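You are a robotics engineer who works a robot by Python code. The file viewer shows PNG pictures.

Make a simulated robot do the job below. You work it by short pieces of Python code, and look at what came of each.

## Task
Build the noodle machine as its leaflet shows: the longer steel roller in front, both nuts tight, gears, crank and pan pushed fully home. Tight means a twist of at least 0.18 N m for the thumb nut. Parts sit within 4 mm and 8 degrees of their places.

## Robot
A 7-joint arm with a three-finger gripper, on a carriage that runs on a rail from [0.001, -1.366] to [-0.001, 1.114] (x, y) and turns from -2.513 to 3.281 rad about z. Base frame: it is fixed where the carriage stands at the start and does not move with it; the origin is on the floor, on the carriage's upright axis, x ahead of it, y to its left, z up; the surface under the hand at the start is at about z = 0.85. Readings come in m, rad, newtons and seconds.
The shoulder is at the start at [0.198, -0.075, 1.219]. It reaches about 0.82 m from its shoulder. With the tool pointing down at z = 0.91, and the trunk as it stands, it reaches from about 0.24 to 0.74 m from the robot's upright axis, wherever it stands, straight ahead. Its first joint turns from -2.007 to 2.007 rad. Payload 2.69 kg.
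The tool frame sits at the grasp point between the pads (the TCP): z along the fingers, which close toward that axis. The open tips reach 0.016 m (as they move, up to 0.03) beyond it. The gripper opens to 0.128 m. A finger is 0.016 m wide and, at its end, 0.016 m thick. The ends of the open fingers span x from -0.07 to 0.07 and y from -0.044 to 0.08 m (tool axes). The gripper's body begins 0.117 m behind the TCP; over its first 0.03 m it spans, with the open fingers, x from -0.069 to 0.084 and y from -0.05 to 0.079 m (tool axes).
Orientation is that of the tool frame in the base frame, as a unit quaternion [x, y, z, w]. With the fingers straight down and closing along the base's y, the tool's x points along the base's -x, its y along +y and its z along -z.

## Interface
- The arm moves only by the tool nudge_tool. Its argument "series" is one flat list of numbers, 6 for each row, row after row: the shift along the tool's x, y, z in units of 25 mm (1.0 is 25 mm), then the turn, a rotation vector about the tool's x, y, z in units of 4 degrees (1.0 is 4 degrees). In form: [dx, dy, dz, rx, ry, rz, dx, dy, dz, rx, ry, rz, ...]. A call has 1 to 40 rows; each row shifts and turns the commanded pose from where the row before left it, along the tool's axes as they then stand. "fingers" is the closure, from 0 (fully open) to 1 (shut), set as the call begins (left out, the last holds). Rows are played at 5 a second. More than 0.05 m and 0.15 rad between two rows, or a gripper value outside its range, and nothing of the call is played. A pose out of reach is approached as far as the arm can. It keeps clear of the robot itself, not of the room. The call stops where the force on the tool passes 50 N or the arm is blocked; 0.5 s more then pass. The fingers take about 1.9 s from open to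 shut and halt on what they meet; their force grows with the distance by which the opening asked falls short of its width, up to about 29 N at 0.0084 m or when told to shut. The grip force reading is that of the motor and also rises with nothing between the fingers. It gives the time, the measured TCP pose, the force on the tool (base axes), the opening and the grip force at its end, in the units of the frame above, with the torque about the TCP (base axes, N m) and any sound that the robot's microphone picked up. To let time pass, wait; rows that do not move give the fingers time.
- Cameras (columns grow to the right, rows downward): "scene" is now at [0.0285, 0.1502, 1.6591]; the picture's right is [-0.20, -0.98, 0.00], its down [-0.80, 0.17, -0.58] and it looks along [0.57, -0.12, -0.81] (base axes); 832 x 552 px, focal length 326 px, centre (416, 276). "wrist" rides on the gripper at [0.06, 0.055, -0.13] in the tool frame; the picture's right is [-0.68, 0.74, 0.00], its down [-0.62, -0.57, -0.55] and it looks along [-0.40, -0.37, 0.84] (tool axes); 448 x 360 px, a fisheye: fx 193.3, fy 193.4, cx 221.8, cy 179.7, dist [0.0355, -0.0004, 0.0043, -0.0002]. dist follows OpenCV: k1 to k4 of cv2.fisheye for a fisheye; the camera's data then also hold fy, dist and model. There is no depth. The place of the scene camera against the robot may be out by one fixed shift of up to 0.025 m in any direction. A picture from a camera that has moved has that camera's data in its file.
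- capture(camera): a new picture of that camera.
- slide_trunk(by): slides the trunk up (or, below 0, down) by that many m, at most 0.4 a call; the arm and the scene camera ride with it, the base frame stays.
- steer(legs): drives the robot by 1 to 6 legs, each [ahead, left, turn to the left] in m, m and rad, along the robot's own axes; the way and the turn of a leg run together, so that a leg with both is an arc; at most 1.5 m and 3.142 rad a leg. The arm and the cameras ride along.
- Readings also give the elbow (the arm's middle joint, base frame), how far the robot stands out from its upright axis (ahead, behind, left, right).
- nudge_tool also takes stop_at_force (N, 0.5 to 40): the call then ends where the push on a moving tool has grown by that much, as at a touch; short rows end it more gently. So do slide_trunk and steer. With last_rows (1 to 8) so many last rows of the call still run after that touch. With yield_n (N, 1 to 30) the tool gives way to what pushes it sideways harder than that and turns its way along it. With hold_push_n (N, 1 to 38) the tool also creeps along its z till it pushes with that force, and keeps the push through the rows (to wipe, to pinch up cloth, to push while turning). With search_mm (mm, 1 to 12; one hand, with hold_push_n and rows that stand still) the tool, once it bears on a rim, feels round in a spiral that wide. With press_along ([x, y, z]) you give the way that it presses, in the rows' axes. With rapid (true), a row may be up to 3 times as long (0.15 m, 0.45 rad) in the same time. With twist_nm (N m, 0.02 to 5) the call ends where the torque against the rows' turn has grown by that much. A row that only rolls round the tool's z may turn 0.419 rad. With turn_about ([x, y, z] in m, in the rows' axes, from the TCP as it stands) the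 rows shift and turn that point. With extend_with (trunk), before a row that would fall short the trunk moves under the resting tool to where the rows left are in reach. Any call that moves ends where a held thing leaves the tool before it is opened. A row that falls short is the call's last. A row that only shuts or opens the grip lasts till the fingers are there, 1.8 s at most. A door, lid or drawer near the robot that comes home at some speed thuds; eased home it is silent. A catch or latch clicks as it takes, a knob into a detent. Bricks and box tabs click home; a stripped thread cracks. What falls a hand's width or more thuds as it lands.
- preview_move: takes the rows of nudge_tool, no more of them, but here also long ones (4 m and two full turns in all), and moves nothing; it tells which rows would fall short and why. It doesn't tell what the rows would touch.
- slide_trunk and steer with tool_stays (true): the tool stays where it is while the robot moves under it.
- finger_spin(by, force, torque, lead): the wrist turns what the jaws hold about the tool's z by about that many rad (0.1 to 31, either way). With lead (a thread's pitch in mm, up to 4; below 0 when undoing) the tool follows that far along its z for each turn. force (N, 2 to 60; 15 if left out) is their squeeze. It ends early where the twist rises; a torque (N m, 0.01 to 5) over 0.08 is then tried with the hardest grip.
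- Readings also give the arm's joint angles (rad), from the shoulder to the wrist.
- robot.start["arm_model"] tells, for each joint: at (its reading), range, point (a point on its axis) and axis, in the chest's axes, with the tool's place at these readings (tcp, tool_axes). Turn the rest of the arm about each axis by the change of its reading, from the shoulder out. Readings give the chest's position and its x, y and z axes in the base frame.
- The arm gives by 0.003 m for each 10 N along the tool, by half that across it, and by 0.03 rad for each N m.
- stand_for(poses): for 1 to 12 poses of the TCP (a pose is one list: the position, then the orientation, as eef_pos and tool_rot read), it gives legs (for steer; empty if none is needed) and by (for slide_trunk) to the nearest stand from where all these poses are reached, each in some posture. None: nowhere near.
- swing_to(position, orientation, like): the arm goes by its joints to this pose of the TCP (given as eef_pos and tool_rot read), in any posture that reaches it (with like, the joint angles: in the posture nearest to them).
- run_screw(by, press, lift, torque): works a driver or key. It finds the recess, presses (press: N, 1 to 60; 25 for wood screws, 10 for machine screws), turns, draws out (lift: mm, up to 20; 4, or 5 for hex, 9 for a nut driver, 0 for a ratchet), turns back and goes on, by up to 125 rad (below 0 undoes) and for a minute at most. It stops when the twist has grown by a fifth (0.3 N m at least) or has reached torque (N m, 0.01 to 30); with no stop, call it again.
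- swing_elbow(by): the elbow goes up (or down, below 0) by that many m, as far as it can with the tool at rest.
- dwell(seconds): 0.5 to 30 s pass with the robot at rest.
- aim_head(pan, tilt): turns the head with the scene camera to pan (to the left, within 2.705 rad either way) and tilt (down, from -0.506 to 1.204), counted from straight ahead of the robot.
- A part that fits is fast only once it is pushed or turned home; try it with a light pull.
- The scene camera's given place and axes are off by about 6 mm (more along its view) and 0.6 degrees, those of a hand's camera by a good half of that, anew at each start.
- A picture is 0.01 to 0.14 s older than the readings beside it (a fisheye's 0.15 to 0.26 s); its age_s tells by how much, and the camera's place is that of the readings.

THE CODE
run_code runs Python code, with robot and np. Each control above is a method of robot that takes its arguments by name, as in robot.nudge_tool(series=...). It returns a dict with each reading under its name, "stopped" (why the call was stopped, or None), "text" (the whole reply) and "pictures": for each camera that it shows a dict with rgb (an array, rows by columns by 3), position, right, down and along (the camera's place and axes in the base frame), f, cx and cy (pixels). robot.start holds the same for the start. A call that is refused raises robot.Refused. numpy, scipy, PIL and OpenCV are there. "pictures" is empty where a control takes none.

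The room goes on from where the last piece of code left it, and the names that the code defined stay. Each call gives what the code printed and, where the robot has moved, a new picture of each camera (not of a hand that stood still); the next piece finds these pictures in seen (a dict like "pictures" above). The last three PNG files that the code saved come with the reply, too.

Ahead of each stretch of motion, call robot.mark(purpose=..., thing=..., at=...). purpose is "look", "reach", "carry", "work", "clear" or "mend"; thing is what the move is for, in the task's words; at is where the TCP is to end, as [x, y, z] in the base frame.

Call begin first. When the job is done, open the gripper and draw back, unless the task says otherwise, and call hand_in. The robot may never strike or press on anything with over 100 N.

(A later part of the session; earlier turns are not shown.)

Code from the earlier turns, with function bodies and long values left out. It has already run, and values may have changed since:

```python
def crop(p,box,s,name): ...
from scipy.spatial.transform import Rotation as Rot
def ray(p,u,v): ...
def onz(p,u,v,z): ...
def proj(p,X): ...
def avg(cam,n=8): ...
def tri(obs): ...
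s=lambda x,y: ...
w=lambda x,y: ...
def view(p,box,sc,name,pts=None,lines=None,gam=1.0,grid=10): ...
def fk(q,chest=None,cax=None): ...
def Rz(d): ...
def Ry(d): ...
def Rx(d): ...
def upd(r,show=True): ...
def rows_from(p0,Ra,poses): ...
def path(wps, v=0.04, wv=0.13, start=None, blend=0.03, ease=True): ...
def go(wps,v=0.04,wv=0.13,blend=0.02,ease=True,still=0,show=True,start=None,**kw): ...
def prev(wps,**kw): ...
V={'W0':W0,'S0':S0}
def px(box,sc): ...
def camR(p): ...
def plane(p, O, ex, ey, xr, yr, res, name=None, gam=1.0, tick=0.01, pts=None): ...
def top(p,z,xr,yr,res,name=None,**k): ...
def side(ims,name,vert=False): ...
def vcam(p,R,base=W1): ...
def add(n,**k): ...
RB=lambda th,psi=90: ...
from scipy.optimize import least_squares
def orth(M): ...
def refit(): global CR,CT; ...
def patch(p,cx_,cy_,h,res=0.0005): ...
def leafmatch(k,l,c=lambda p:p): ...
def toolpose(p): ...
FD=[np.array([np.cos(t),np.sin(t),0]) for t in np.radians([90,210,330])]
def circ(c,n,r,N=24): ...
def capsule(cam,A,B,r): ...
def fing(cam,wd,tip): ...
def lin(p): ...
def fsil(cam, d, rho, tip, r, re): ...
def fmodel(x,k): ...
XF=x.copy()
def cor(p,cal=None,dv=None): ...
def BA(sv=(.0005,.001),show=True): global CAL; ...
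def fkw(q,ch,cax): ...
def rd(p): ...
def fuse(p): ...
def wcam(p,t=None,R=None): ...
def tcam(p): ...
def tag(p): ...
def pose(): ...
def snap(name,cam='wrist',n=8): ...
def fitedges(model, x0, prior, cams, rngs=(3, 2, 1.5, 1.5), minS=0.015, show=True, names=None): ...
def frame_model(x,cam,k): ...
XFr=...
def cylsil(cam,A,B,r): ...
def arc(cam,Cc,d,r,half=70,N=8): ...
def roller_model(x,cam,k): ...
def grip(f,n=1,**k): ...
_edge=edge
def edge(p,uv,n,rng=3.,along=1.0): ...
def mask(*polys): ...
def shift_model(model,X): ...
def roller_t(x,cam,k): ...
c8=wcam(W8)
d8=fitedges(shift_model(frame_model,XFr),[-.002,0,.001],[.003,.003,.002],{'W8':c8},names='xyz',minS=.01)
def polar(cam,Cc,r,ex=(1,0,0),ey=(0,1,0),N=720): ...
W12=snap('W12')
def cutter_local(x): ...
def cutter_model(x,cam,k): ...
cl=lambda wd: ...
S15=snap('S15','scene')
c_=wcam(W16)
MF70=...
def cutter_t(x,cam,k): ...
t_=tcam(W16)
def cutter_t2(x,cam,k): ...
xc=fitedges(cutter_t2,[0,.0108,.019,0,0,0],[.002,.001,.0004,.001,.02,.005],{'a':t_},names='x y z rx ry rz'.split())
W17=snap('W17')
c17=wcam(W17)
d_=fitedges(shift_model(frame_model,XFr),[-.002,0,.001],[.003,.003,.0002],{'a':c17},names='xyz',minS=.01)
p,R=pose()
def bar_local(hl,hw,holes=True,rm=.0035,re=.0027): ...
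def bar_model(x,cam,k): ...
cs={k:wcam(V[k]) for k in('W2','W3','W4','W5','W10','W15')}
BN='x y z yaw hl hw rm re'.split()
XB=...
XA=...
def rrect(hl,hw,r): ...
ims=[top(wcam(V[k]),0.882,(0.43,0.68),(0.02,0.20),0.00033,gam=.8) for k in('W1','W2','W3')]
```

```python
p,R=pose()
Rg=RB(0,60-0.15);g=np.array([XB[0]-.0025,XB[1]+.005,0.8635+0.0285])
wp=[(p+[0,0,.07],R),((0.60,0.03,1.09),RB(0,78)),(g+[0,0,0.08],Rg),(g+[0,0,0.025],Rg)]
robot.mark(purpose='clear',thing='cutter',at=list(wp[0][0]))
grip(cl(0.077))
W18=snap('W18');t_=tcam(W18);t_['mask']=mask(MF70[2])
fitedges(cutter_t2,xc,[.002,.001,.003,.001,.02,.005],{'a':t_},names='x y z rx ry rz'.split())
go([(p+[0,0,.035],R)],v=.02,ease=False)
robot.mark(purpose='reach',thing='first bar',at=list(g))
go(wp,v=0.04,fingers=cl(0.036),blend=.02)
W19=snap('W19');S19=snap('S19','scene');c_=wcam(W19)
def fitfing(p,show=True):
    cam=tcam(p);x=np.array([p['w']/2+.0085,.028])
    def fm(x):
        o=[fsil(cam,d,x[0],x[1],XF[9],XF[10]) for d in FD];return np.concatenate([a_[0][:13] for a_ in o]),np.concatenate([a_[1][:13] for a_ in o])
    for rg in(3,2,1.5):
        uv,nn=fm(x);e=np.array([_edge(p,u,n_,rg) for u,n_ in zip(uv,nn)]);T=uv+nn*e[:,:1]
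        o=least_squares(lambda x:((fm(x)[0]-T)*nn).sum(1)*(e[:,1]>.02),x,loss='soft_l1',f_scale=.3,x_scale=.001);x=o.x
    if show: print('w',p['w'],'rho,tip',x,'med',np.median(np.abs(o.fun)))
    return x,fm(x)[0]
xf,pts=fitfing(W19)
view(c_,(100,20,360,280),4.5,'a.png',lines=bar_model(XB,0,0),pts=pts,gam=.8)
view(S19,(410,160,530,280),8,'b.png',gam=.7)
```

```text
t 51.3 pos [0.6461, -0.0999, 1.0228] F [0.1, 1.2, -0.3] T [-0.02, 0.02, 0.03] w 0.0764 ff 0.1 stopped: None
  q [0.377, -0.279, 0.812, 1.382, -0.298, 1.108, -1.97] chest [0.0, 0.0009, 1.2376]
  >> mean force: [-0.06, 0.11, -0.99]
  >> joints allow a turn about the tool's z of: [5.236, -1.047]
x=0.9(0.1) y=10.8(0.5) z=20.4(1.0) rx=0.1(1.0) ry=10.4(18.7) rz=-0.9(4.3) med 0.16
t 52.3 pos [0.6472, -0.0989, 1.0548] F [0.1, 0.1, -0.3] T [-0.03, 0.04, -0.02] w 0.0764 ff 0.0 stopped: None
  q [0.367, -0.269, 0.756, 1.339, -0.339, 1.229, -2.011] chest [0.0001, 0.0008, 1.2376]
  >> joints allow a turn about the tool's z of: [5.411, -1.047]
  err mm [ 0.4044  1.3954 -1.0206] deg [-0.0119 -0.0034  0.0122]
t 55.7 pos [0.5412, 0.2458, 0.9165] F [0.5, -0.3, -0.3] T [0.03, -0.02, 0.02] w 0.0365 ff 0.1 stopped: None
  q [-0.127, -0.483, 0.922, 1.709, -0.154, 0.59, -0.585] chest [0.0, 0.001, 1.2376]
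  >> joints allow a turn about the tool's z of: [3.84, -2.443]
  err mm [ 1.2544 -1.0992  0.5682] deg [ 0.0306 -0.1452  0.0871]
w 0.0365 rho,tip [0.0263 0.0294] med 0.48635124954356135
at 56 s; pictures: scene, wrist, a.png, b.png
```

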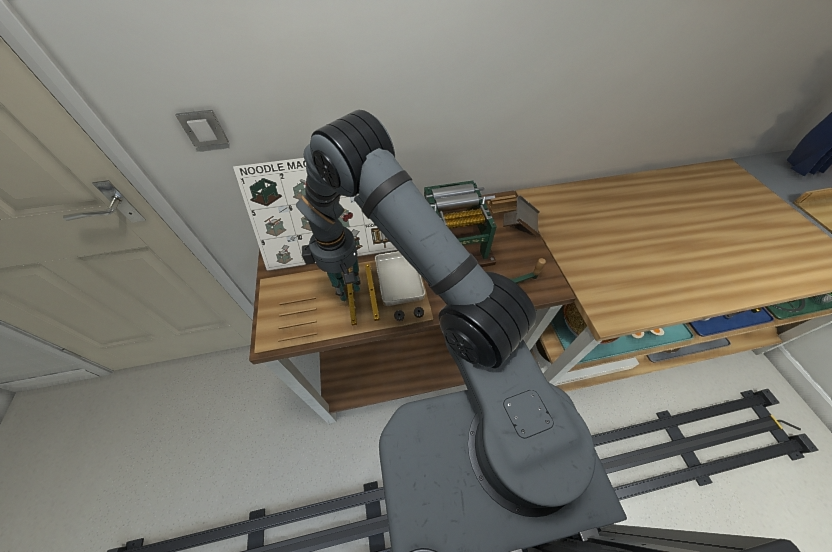

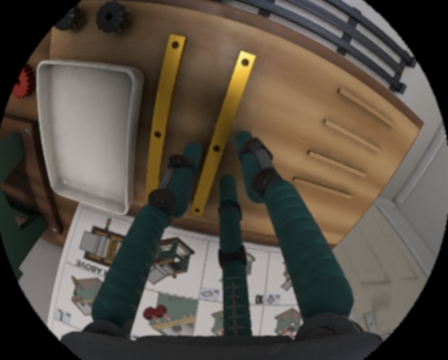

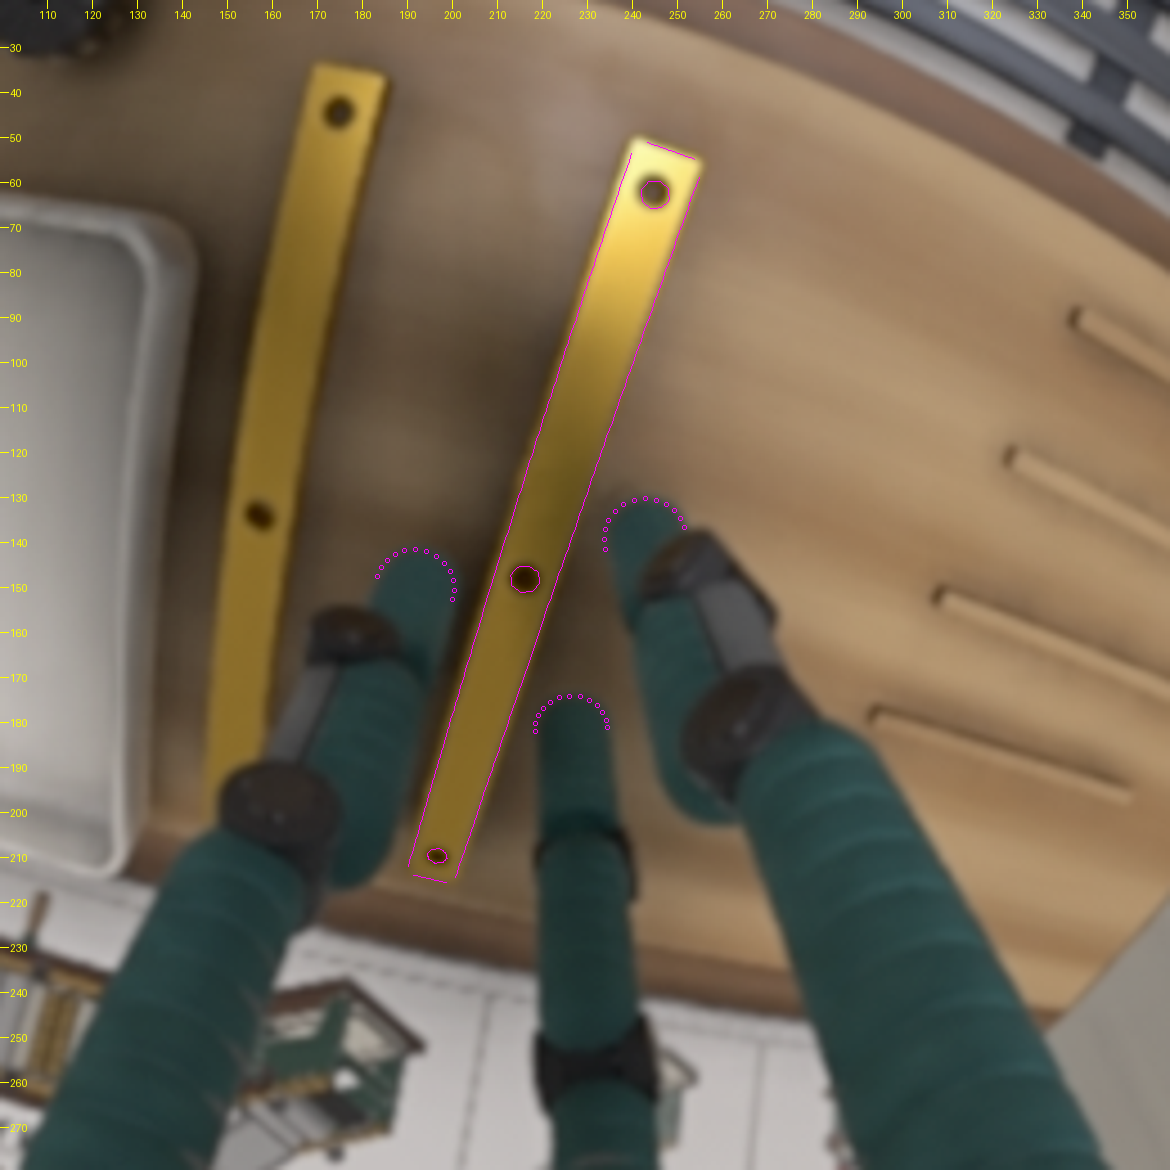

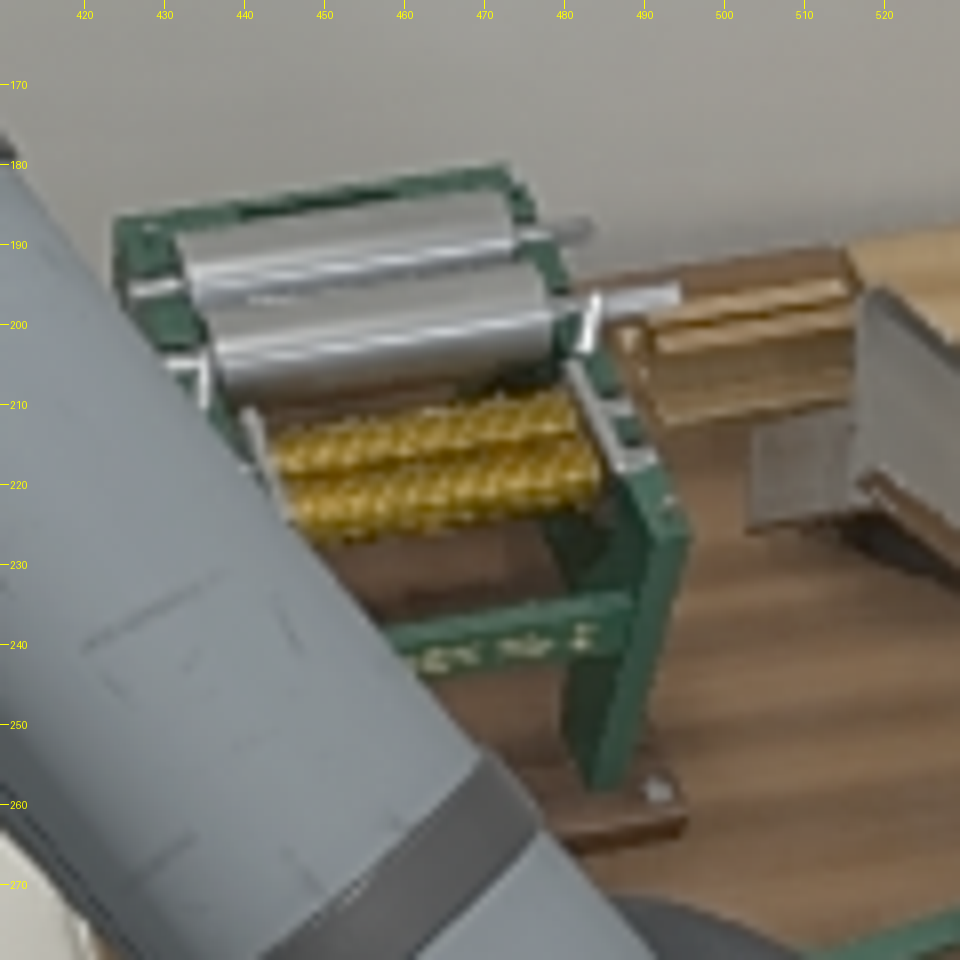

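```python
p,R=pose()
g=np.array([XB[0]-.0028,XB[1]+.0052,0.8885])
go([(g+[0,0,.015],Rg),(g,Rg)],v=0.004,ease=False,blend=.002,stop_at_force=2.5)
print(pose()[0])
```

```text
t 57.6 pos [0.5387, 0.248, 0.8879] F [-0.5, 0.0, -0.9] T [0.04, 0.0, -0.01] w 0.0365 ff 0.1 stopped: None
  q [-0.129, -0.483, 1.0, 1.689, -0.134, 0.522, -0.562] chest [0.0001, 0.0009, 1.2376]
  >> joints allow a turn about the tool's z of: [3.665, -2.443]
  err mm [-0.3002  0.0362 -0.1514] deg [ 0.0174 -0.0875 -0.0299]
[0.5385 0.2475 0.8883]
at 58 s; pictures: scene, wrist
```

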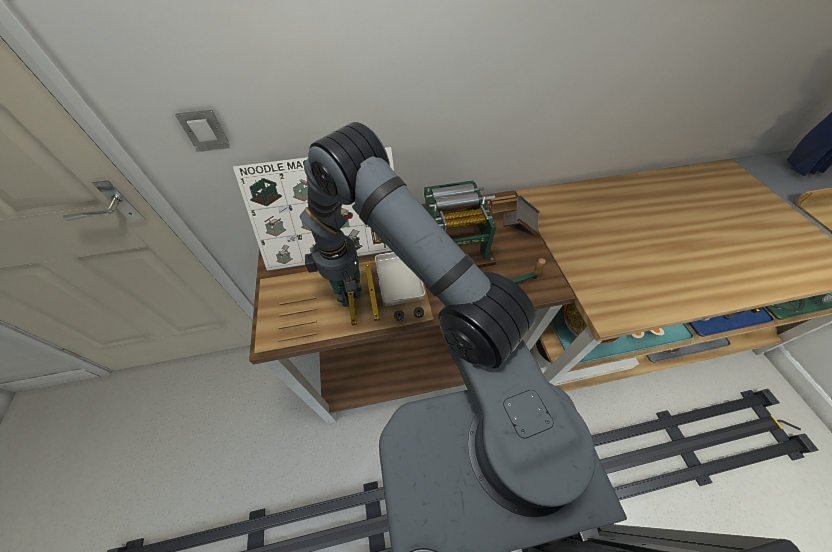

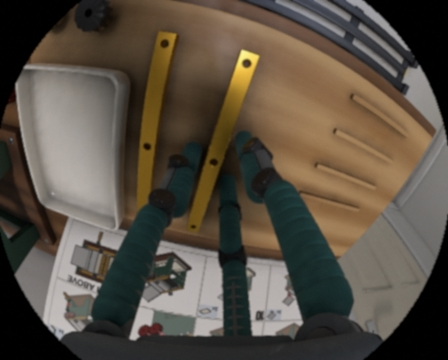

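```python
W20=snap('W20');c_=wcam(W20)
fitedges(bar_model,XB,[.002,.002,.003,.02,.0001,.0005,.0005,.0005],{'a':c_},names=BN,rngs=(2,1.5,1.5))
r=grip(cl(0.013))
assert 0.018<r['gripper_width']<0.03
W21=snap('W21')
Rp=RB(0,60.2);e=np.array([0.6755-.0028,-.0302+.005,1.007+0.028])
robot.mark(purpose='carry',thing='first bar',at=list(e))
p,R=pose()
go([(p+[0,0,0.07],Rg),((0.58,0.11,1.09),Rp),(e+[-.01,.01,0.07],Rp),(e+[0,0,0.036],Rp)],v=0.035)
W22=snap('W22');S22=snap('S22','scene');c_=wcam(W22)
def bar_t(psi): return lambda x,cam,k:[l@(RB(0,psi).T@Rot.from_rotvec(x[3:6]).as_matrix()).T+RB(0,psi).T@x[:3] for l in bar_local(XB[4],x[6],True,x[7],x[8])]
MF24=[[(195,136),(170,155),(140,195),(85,360),(135,360),(200,215),(208,150)],[(215,168),(215,360),(256,360),(240,168)],[(235,130),(226,142),(238,200),(265,215),(290,360),(370,360),(300,185),(268,140),(250,132)]]
for k in('W21','W22'):
    t_=tcam(V[k]);t_['mask']=mask(*MF24)
    xb=fitedges(bar_t(60),[.003,-.005,-.017,0,0,0,.0068,.0033,.0028],[.002,.001,.003,.02,.03,.02,.0004,.0005,.0005],{'a':t_},names='x y z rx ry rz hw rm re'.split())
p,R=pose()
view(c_,(130,10,330,250),5,'a.png',lines=[l@R.T+p for l in bar_t(60)(xb,0,0)]+shift_model(frame_model,XFr)(np.array([-.0025,0,0]),0,0),gam=.65)
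```

```text
x=541.1(0.1) y=241.8(0.1) z=868.7(0.3) yaw=-1.0(1.3) hl=94.1(0.1) hw=7.0(0.1) rm=3.5(0.2) re=3.2(0.1) med 0.25
t 58.6 pos [0.5386, 0.2479, 0.8879] F [0.0, -1.6, -0.5] T [-0.02, 0.01, -0.03] w 0.0232 ff 27.2 stopped: None
  q [-0.131, -0.483, 1.0, 1.689, -0.136, 0.522, -0.56] chest [0.0, 0.0008, 1.2376]
  >> mean force: [-0.31, 0.1, 0.05]
  >> joints allow a turn about the tool's z of: [3.665, -2.443]
t 62.1 pos [0.6734, -0.0257, 1.0713] F [0.5, -0.2, -1.9] T [-0.01, 0.01, 0.02] w 0.0232 ff 27.4 stopped: None
  q [0.19, -0.197, 0.798, 1.182, -0.386, 1.37, -1.426] chest [0.0003, 0.0008, 1.2376]
  >> joints allow a turn about the tool's z of: [4.712, -1.571]
  err mm [0.3807 0.2359 0.6344] deg [ 0.0971 -0.0982 -0.3293]
x=2.4(0.1) y=-4.7(0.1) z=-16.6(0.3) rx=0.5(19.8) ry=-43.8(5.4) rz=-4.0(1.8) hw=6.8(0.1) rm=3.4(0.1) re=3.5(0.1) med 0.12
x=2.8(0.1) y=-4.7(0.1) z=-17.2(0.4) rx=-0.2(19.8) ry=11.2(5.4) rz=1.2(1.7) hw=6.9(0.1) rm=3.4(0.2) re=3.4(0.1) med 0.1
at 62 s; pictures: scene, wrist, a.png
```

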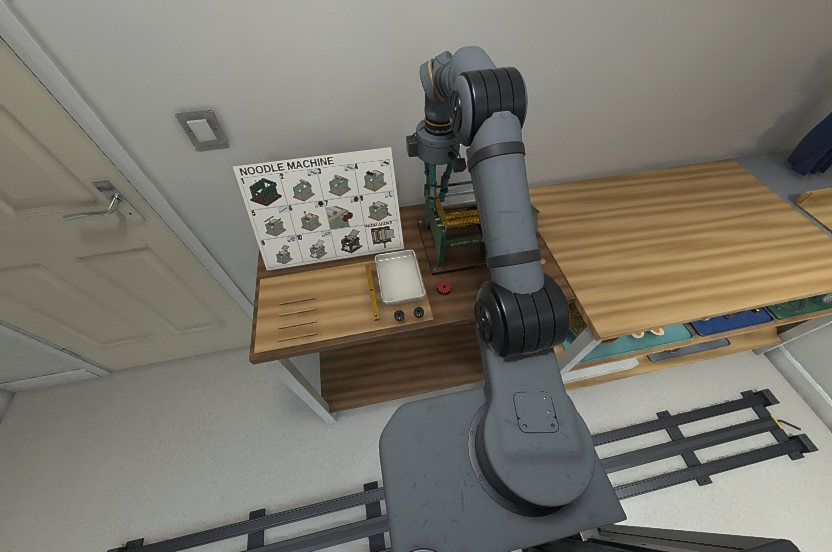

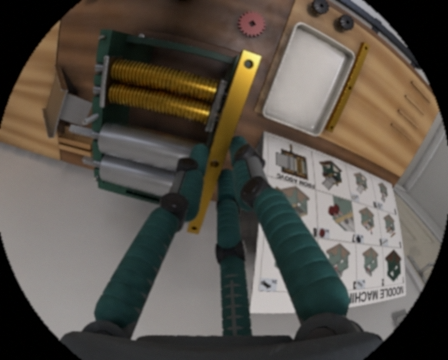

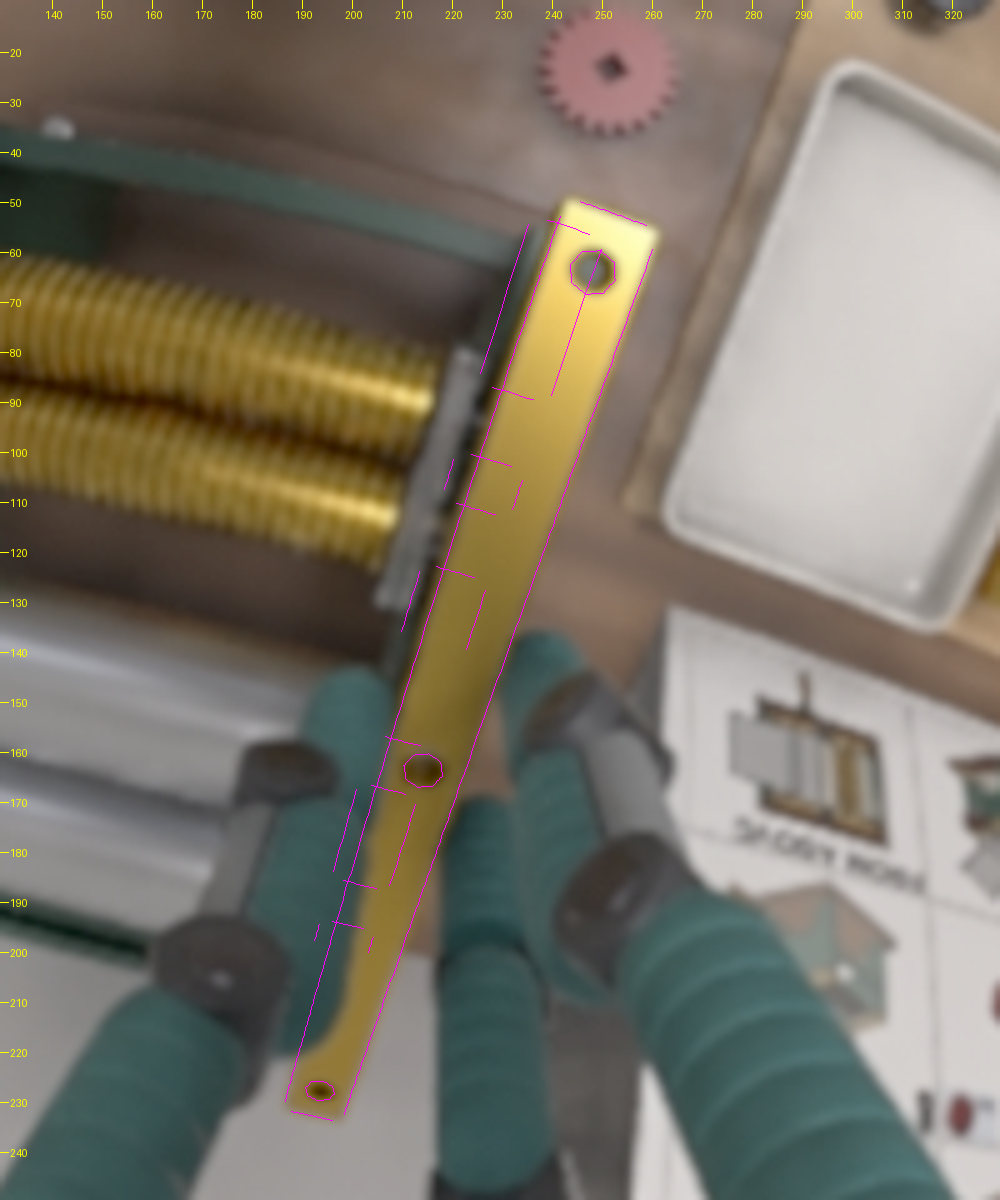

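```python
def FP(x,y,z,d=np.zeros(3)): return np.array([x,y,z])@Rz(np.degrees(XFr[3])).T+XFr[:3]+d
def pins(d,x0=0.0,yy=.0700):
    L=[]
    for sg in(1,-1):
        for xx,r_,h in((0,.0025,.026),(-.085,.002,.008),(.085,.002,.008)):
            L+=[circ(FP(x0+xx,sg*yy,0,d),(0,0,1),r_,12),circ(FP(x0+xx,sg*yy,h,d),(0,0,1),r_,12)]
    return L
c22=wcam(W22);c22['mask']=mask(*MF24,[(240,45),(268,55),(200,240),(183,230),(215,120)])
d22=fitedges(shift_model(frame_model,XFr),[-.0015,0,0],[.003,.003,.001],{'a':c22},names='xyz',minS=.01)
view(c22,(70,15,260,200),6,'a.png',lines=shift_model(frame_model,XFr)(d22,0,0)+pins(d22),gam=.55)
view(c8,(130,0,280,135),7,'b.png',lines=shift_model(frame_model,XFr)(d8,0,0)+pins(d8),gam=.6)
c12=wcam(W12);view(c12,(140,40,420,230),5,'c.png',lines=pins(np.array([-.004,.0005,.0007])),gam=.6)
p,R=pose();print(p+R@RB(0,60).T@xb[:3],FP(0,.07,0,d22))
```

```text
x=-1.2(0.2) y=1.3(0.3) z=1.3(0.4) med 0.0
[ 0.6759 -0.0296  1.0544] [ 0.6765 -0.0287  1.0081]
at 62 s; pictures: a.png, b.png, c.png
```

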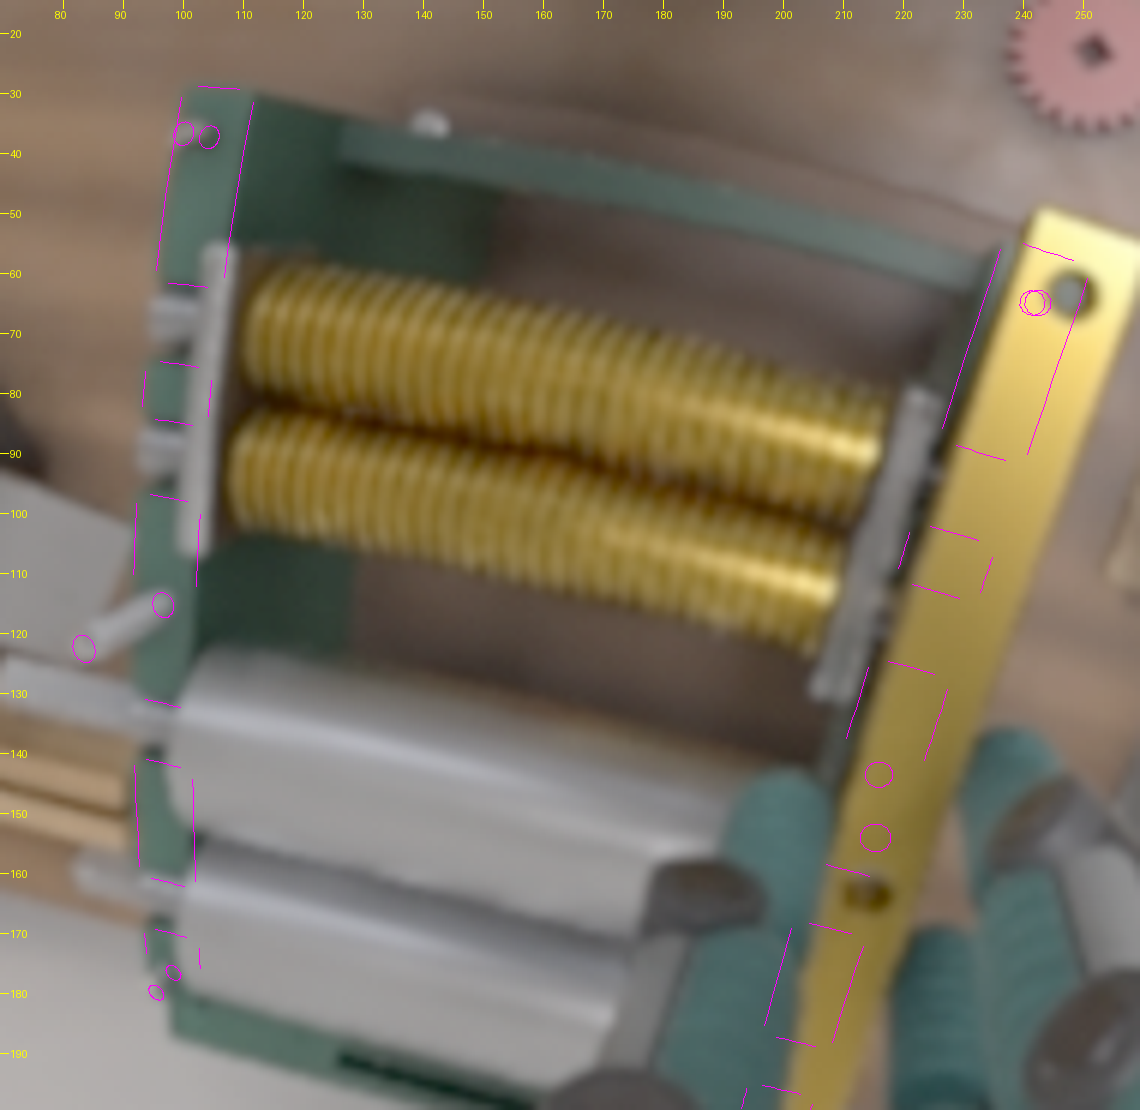

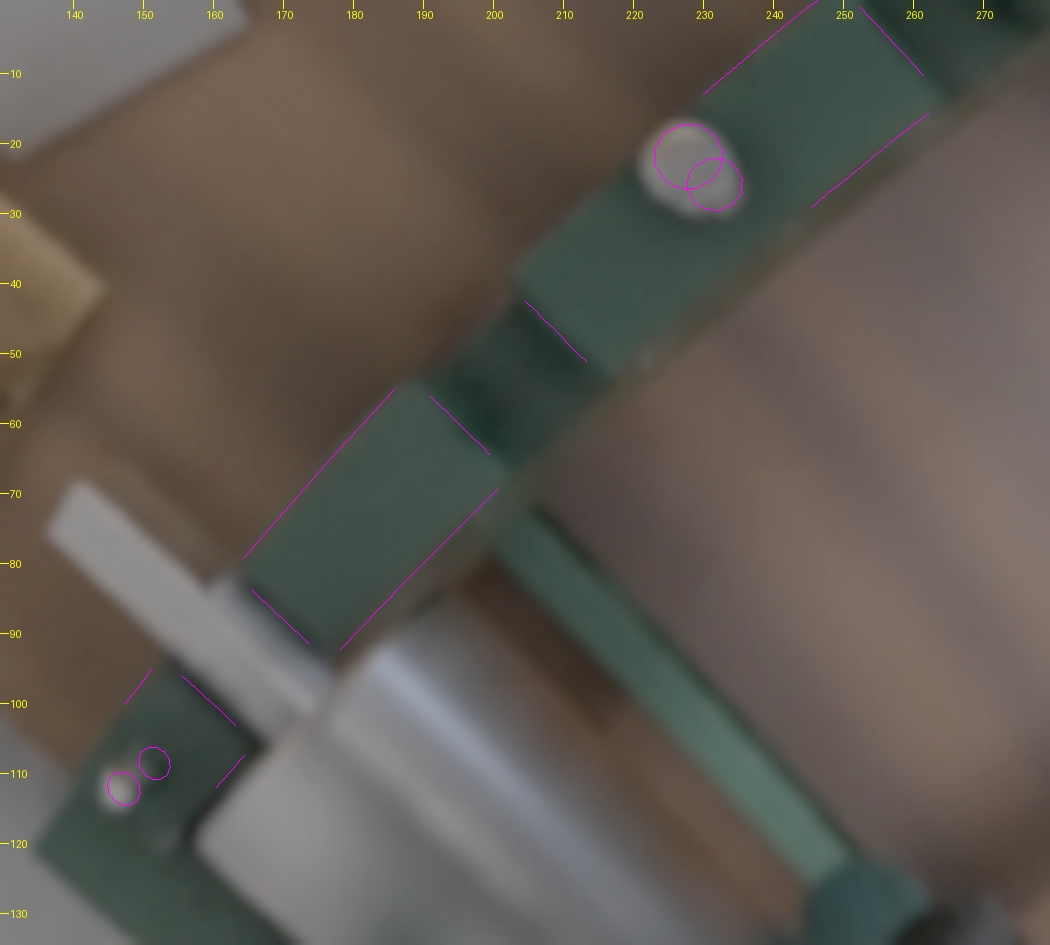

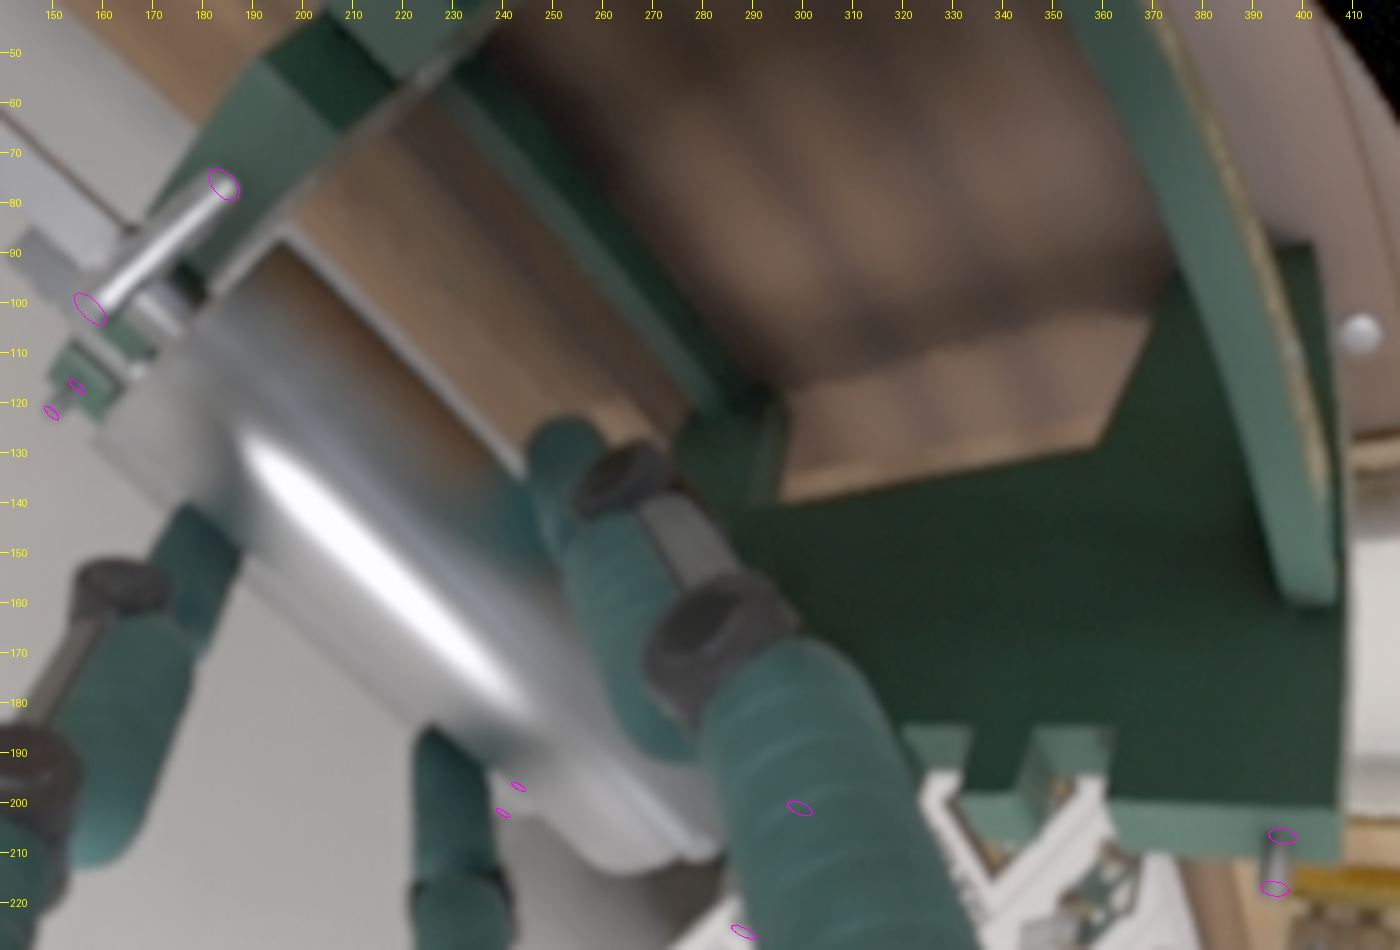

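```python
p,R=pose()
Rn=Rz(0.15)@R
go([(p+[.0009,.0005,-.005],Rn),(p+[.0009,.0005,-.040],Rn)],v=0.003,blend=.001,ease=False,stop_at_force=3)
print('moved',(pose()[0]-p)*1e3)
W23=snap('W23');c_=wcam(W23);c_['mask']=c22['mask']
d_=fitedges(shift_model(frame_model,XFr),d22,[.003,.003,.001],{'a':c_},names='xyz',minS=.01)
t_=tcam(W23);t_['mask']=mask(*MF24)
xb=fitedges(bar_t(60),xb,[.002,.001,.003,.02,.03,.02,.0004,.0005,.0005],{'a':t_},names='x y z rx ry rz hw rm re'.split())
p,R=pose();print(p+R@RB(0,60).T@xb[:3],FP(0.0005,.07,0,d_))
view(c_,(60,10,290,240),5,'a.png',lines=shift_model(frame_model,XFr)(d_,0,0)+pins(d_,.0005),gam=.55)
```

```text
t 65.2 pos [0.6726, -0.0267, 1.0392] F [0.0, 0.1, -2.7] T [0.04, -0.03, -0.03] w 0.0232 ff 27.7 stopped: stopped in row 13: the force on the tool changed by as much as was asked; the commanded pose now lies on the row's line, as far along as the tool got
  q [0.197, -0.208, 0.843, 1.236, -0.344, 1.248, -1.389] chest [0.0002, 0.0008, 1.2376]
  >> joints allow a turn about the tool's z of: [4.712, -1.571]
  >> stopped in row 13: the force on the tool changed by as much as was asked; the commanded pose now lies on the row's line, as far along as the tool got
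  err mm [-1.0662 -1.7728  7.5222] deg [-0.0686  0.0036  0.3726]
moved [ -0.1662  -1.2728 -32.4778]
x=-2.0(0.2) y=-0.4(0.3) z=1.0(0.4) med 0.0
x=2.9(0.1) y=-4.4(0.1) z=-18.0(0.6) rx=-1.4(20.0) ry=5.6(7.8) rz=2.6(2.0) hw=6.8(0.1) rm=2.9(0.3) re=1.6(0.1) med 0.07
[ 0.6759 -0.0306  1.0212] [ 0.6762 -0.0304  1.0078]
at 65 s; pictures: scene, wrist, a.png
```

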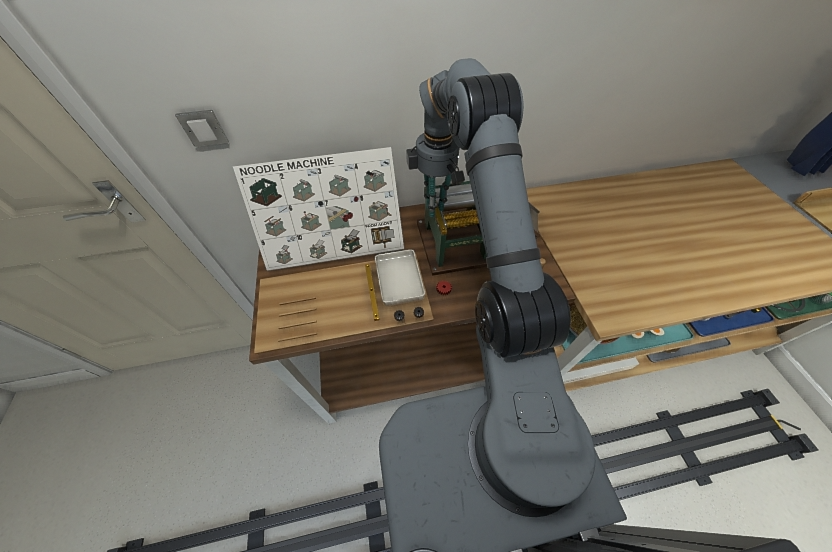

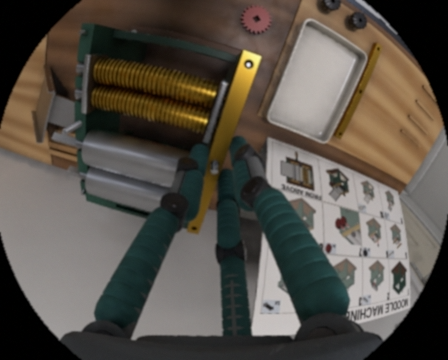

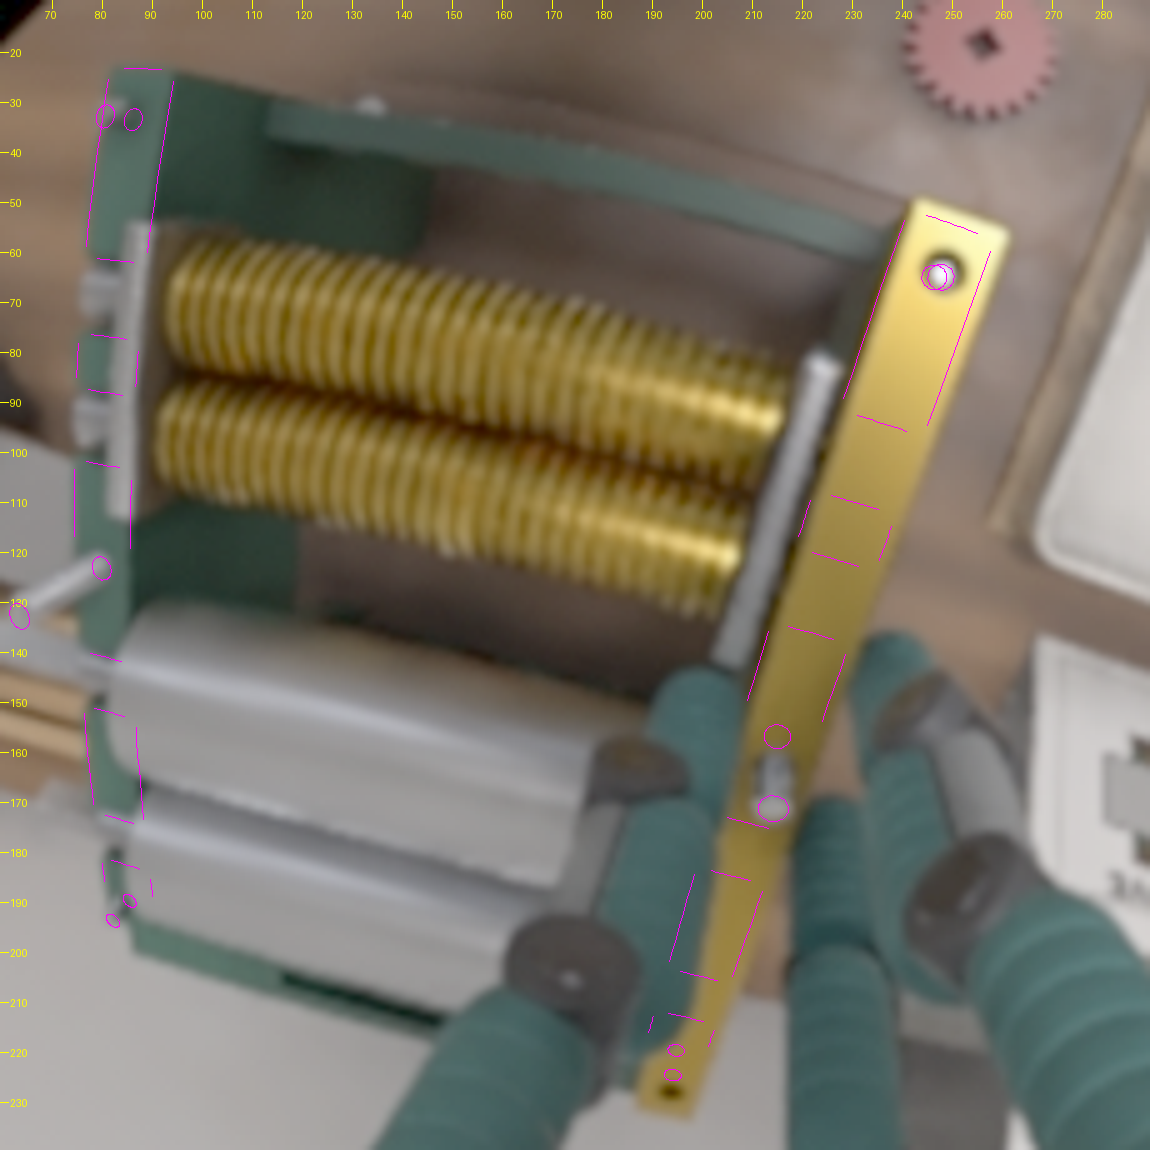

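```python
p,R=pose()
go([(p+[0,0,-.008],R)],v=0.002,ease=False,stop_at_force=5)
print('moved',(pose()[0]-p)*1e3)
W24=snap('W24');c_=wcam(W24);c_['mask']=c22['mask']
d_=fitedges(shift_model(frame_model,XFr),d_,[.003,.003,.001],{'a':c_},names='xyz',minS=.01)
p,R=pose();print(p+R@RB(0,60).T@xb[:3],FP(0.0005,.07,0,d_))
view(c_,(160,30,290,245),5,'a.png',gam=.55)
ims=[]
for k in ('W2','W11','W23','W10'):
    ims.append(plane(wcam(V[k]),(0,XA[1]+(.007 if k=='W10' else -.007),0),(1,0,0),(0,0,-1),(0.44,0.65),(-0.89,-0.85),0.0002,gam=.7,tick=.005))
side(ims,'b.png',True)
```

```text
t 66.5 pos [0.6734, -0.025, 1.0367] F [0.5, 0.4, -1.1] T [0.01, 0.01, 0.0] w 0.0232 ff 27.3 stopped: stopped in row 4: the force on the tool changed by as much as was asked; the commanded pose now lies on the row's line, as far along as the tool got
  q [0.197, -0.208, 0.846, 1.236, -0.342, 1.243, -1.388] chest [0.0001, 0.0009, 1.2375]
  >> joints allow a turn about the tool's z of: [4.712, -1.571]
  >> stopped in row 4: the force on the tool changed by as much as was asked; the commanded pose now lies on the row's line, as far along as the tool got
  err mm [0.652  1.0159 6.1878] deg [ 0.0288 -0.0545  0.0204]
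moved [ 0.652   1.0159 -1.8122]
x=-1.8(0.1) y=0.4(0.3) z=0.6(0.4) med 0.0
[ 0.6766 -0.0296  1.0193] [ 0.6764 -0.0296  1.0074]
at 66 s; pictures: scene, wrist, a.png, b.png
```

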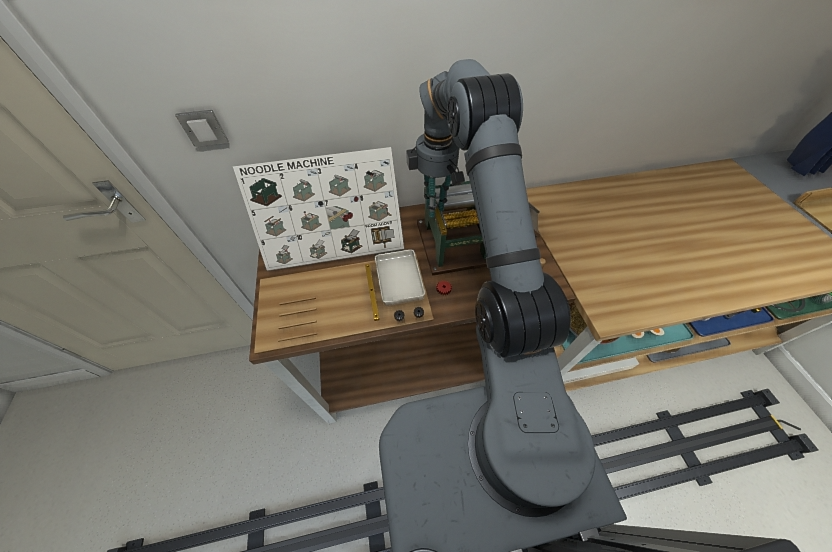

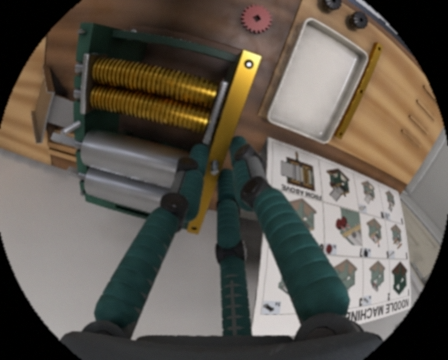

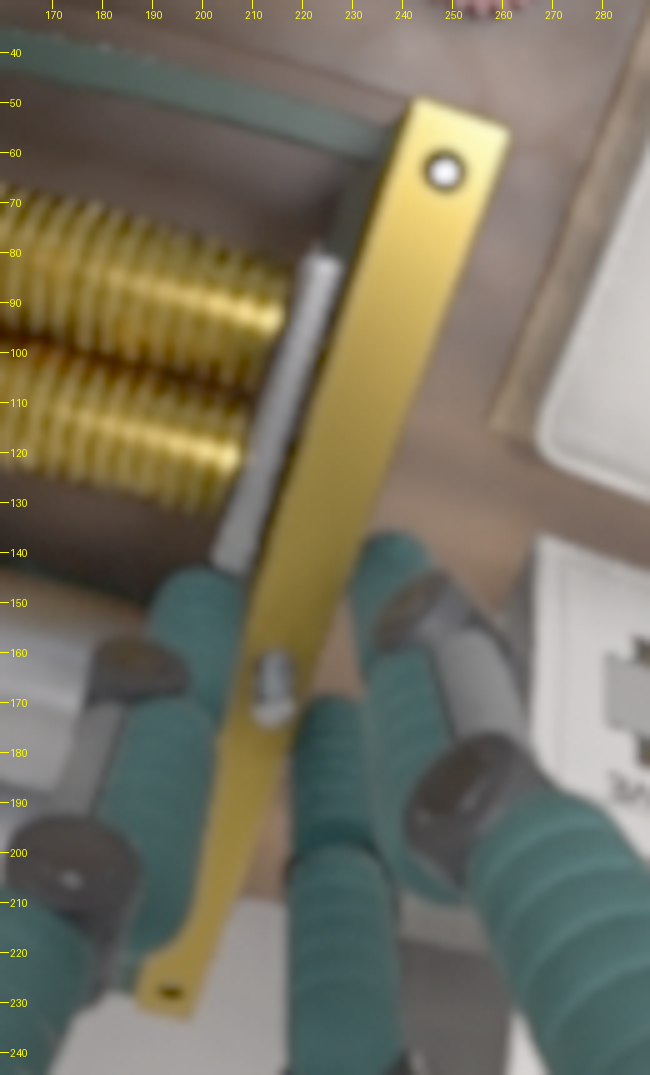

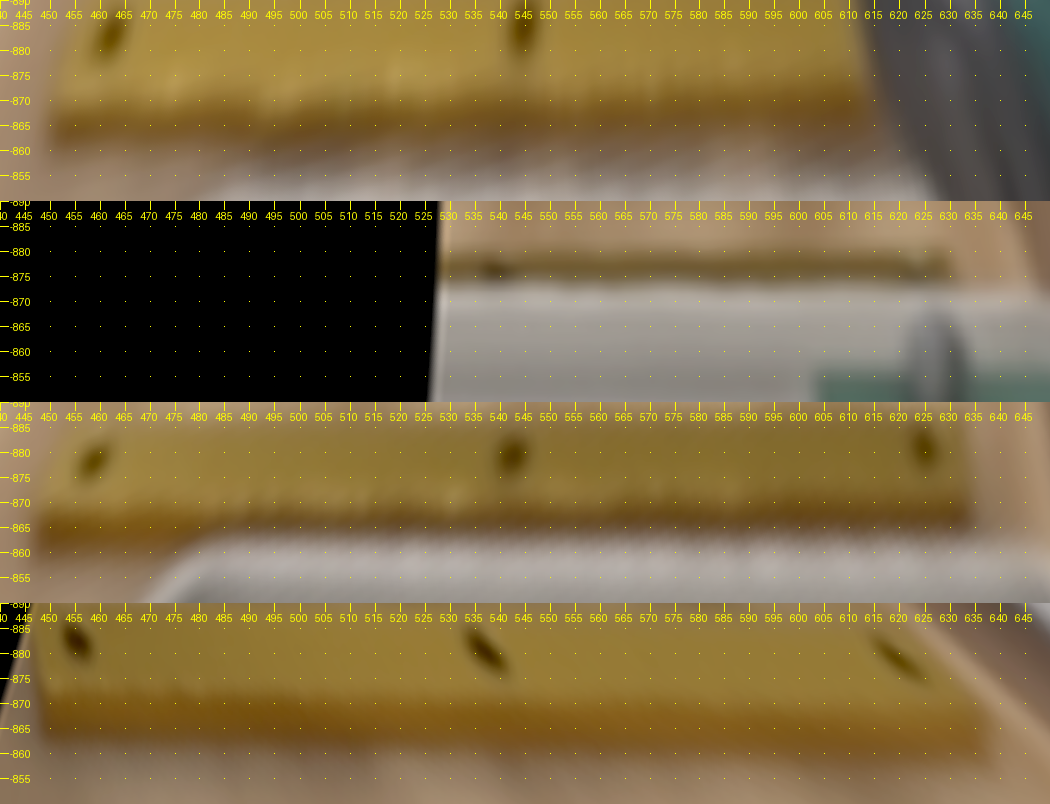

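```python
p,R=pose()
Rg=RB(0,0.7);g=np.array([XA[0]-.0032,0.179,0.8888])
robot.mark(purpose='clear',thing='first bar',at=list(p+[0,0,.05]))
grip(cl(0.032))
W25=snap('W25');t_=tcam(W25);t_['mask']=mask(*MF24)
fitedges(bar_t(60),xb,[.002,.001,.003,.02,.03,.02,.0004,.0005,.0005],{'a':t_},names='x y z rx ry rz hw rm re'.split())
robot.mark(purpose='reach',thing='second bar',at=list(g))
go([(p+[0,0,.06],R),((0.61,0.08,1.07),RB(0,35)),(g+[0,.0025,0.07],Rg),(g+[0,.0025,0.032],Rg)],v=0.035,blend=.015)
W26=snap('W26');S26=snap('S26','scene');c_=wcam(W26);c_['mask']=mask(*MF24)
XA2=fitedges(bar_model,XA,[.002,.002,.002,.02,.0001,.0005,.0005,.0005],{'a':c_},names=BN,rngs=(3,2,1.5))
def pan_model(x,cam,k): return [l@Rz(np.degrees(x[3])).T+x[:3] for l in rrect(x[4],x[5],.018)]
cs={k:wcam(V[k]) for k in('W3','W19','W20','W22','W24')}
cs['W3']['mask']=mask([(130,130),(150,135),(140,170),(100,170)])
XP=fitedges(pan_model,[.571,.0985,.882,0,.087,.0615],[.003,.003,.003,.02,.002,.002],cs,names='x y z yaw hl hw'.split(),rngs=(1.5,1.5,1))
view(c_,(100,20,380,260),4,'a.png',lines=bar_model(XA2,0,0)+pan_model(XP,0,0),gam=.8)
view(S26,(410,160,530,280),8,'b.png',gam=.7)
view(cs['W20'],(0,40,150,240),5,'c.png',lines=pan_model(XP,0,0),gam=.8)
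```

```text
t 67.4 pos [0.6737, -0.0249, 1.0367] F [0.7, 0.5, 0.4] T [0.0, 0.01, -0.01] w 0.0314 ff 0.1 stopped: None
  q [0.195, -0.206, 0.848, 1.234, -0.342, 1.243, -1.388] chest [0.0, 0.0009, 1.2376]
  >> mean force: [0.01, 0.24, -0.48]
  >> joints allow a turn about the tool's z of: [4.712, -1.571]
x=2.7(0.1) y=-4.4(0.1) z=-18.3(0.5) rx=-3.1(20.0) ry=-0.9(6.9) rz=-0.1(1.9) hw=6.9(0.1) rm=2.7(0.3) re=1.6(0.1) med 0.07
t 70.6 pos [0.5396, 0.1827, 0.9197] F [-1.0, -0.2, -0.5] T [-0.01, 0.01, -0.03] w 0.0314 ff 0.1 stopped: None
  q [-0.173, -0.271, 0.848, 1.888, -0.122, 0.482, 0.311] chest [0.0, 0.001, 1.2376]
  >> joints allow a turn about the tool's z of: [2.967, -3.316]
  err mm [-0.8282  0.8354 -0.1102] deg [-0.3448  0.5476 -0.0605]
x=542.6(0.1) y=183.0(0.2) z=869.5(0.6) yaw=13.3(2.7) hl=94.1(0.1) hw=6.9(0.1) rm=3.5(0.2) re=3.2(0.2) med 0.05
x=569.3(0.1) y=98.8(0.1) z=885.2(0.1) yaw=3.9(1.7) hl=85.6(0.1) hw=60.4(0.1) med 0.26
at 71 s; pictures: scene, wrist, a.png, b.png, c.png
```

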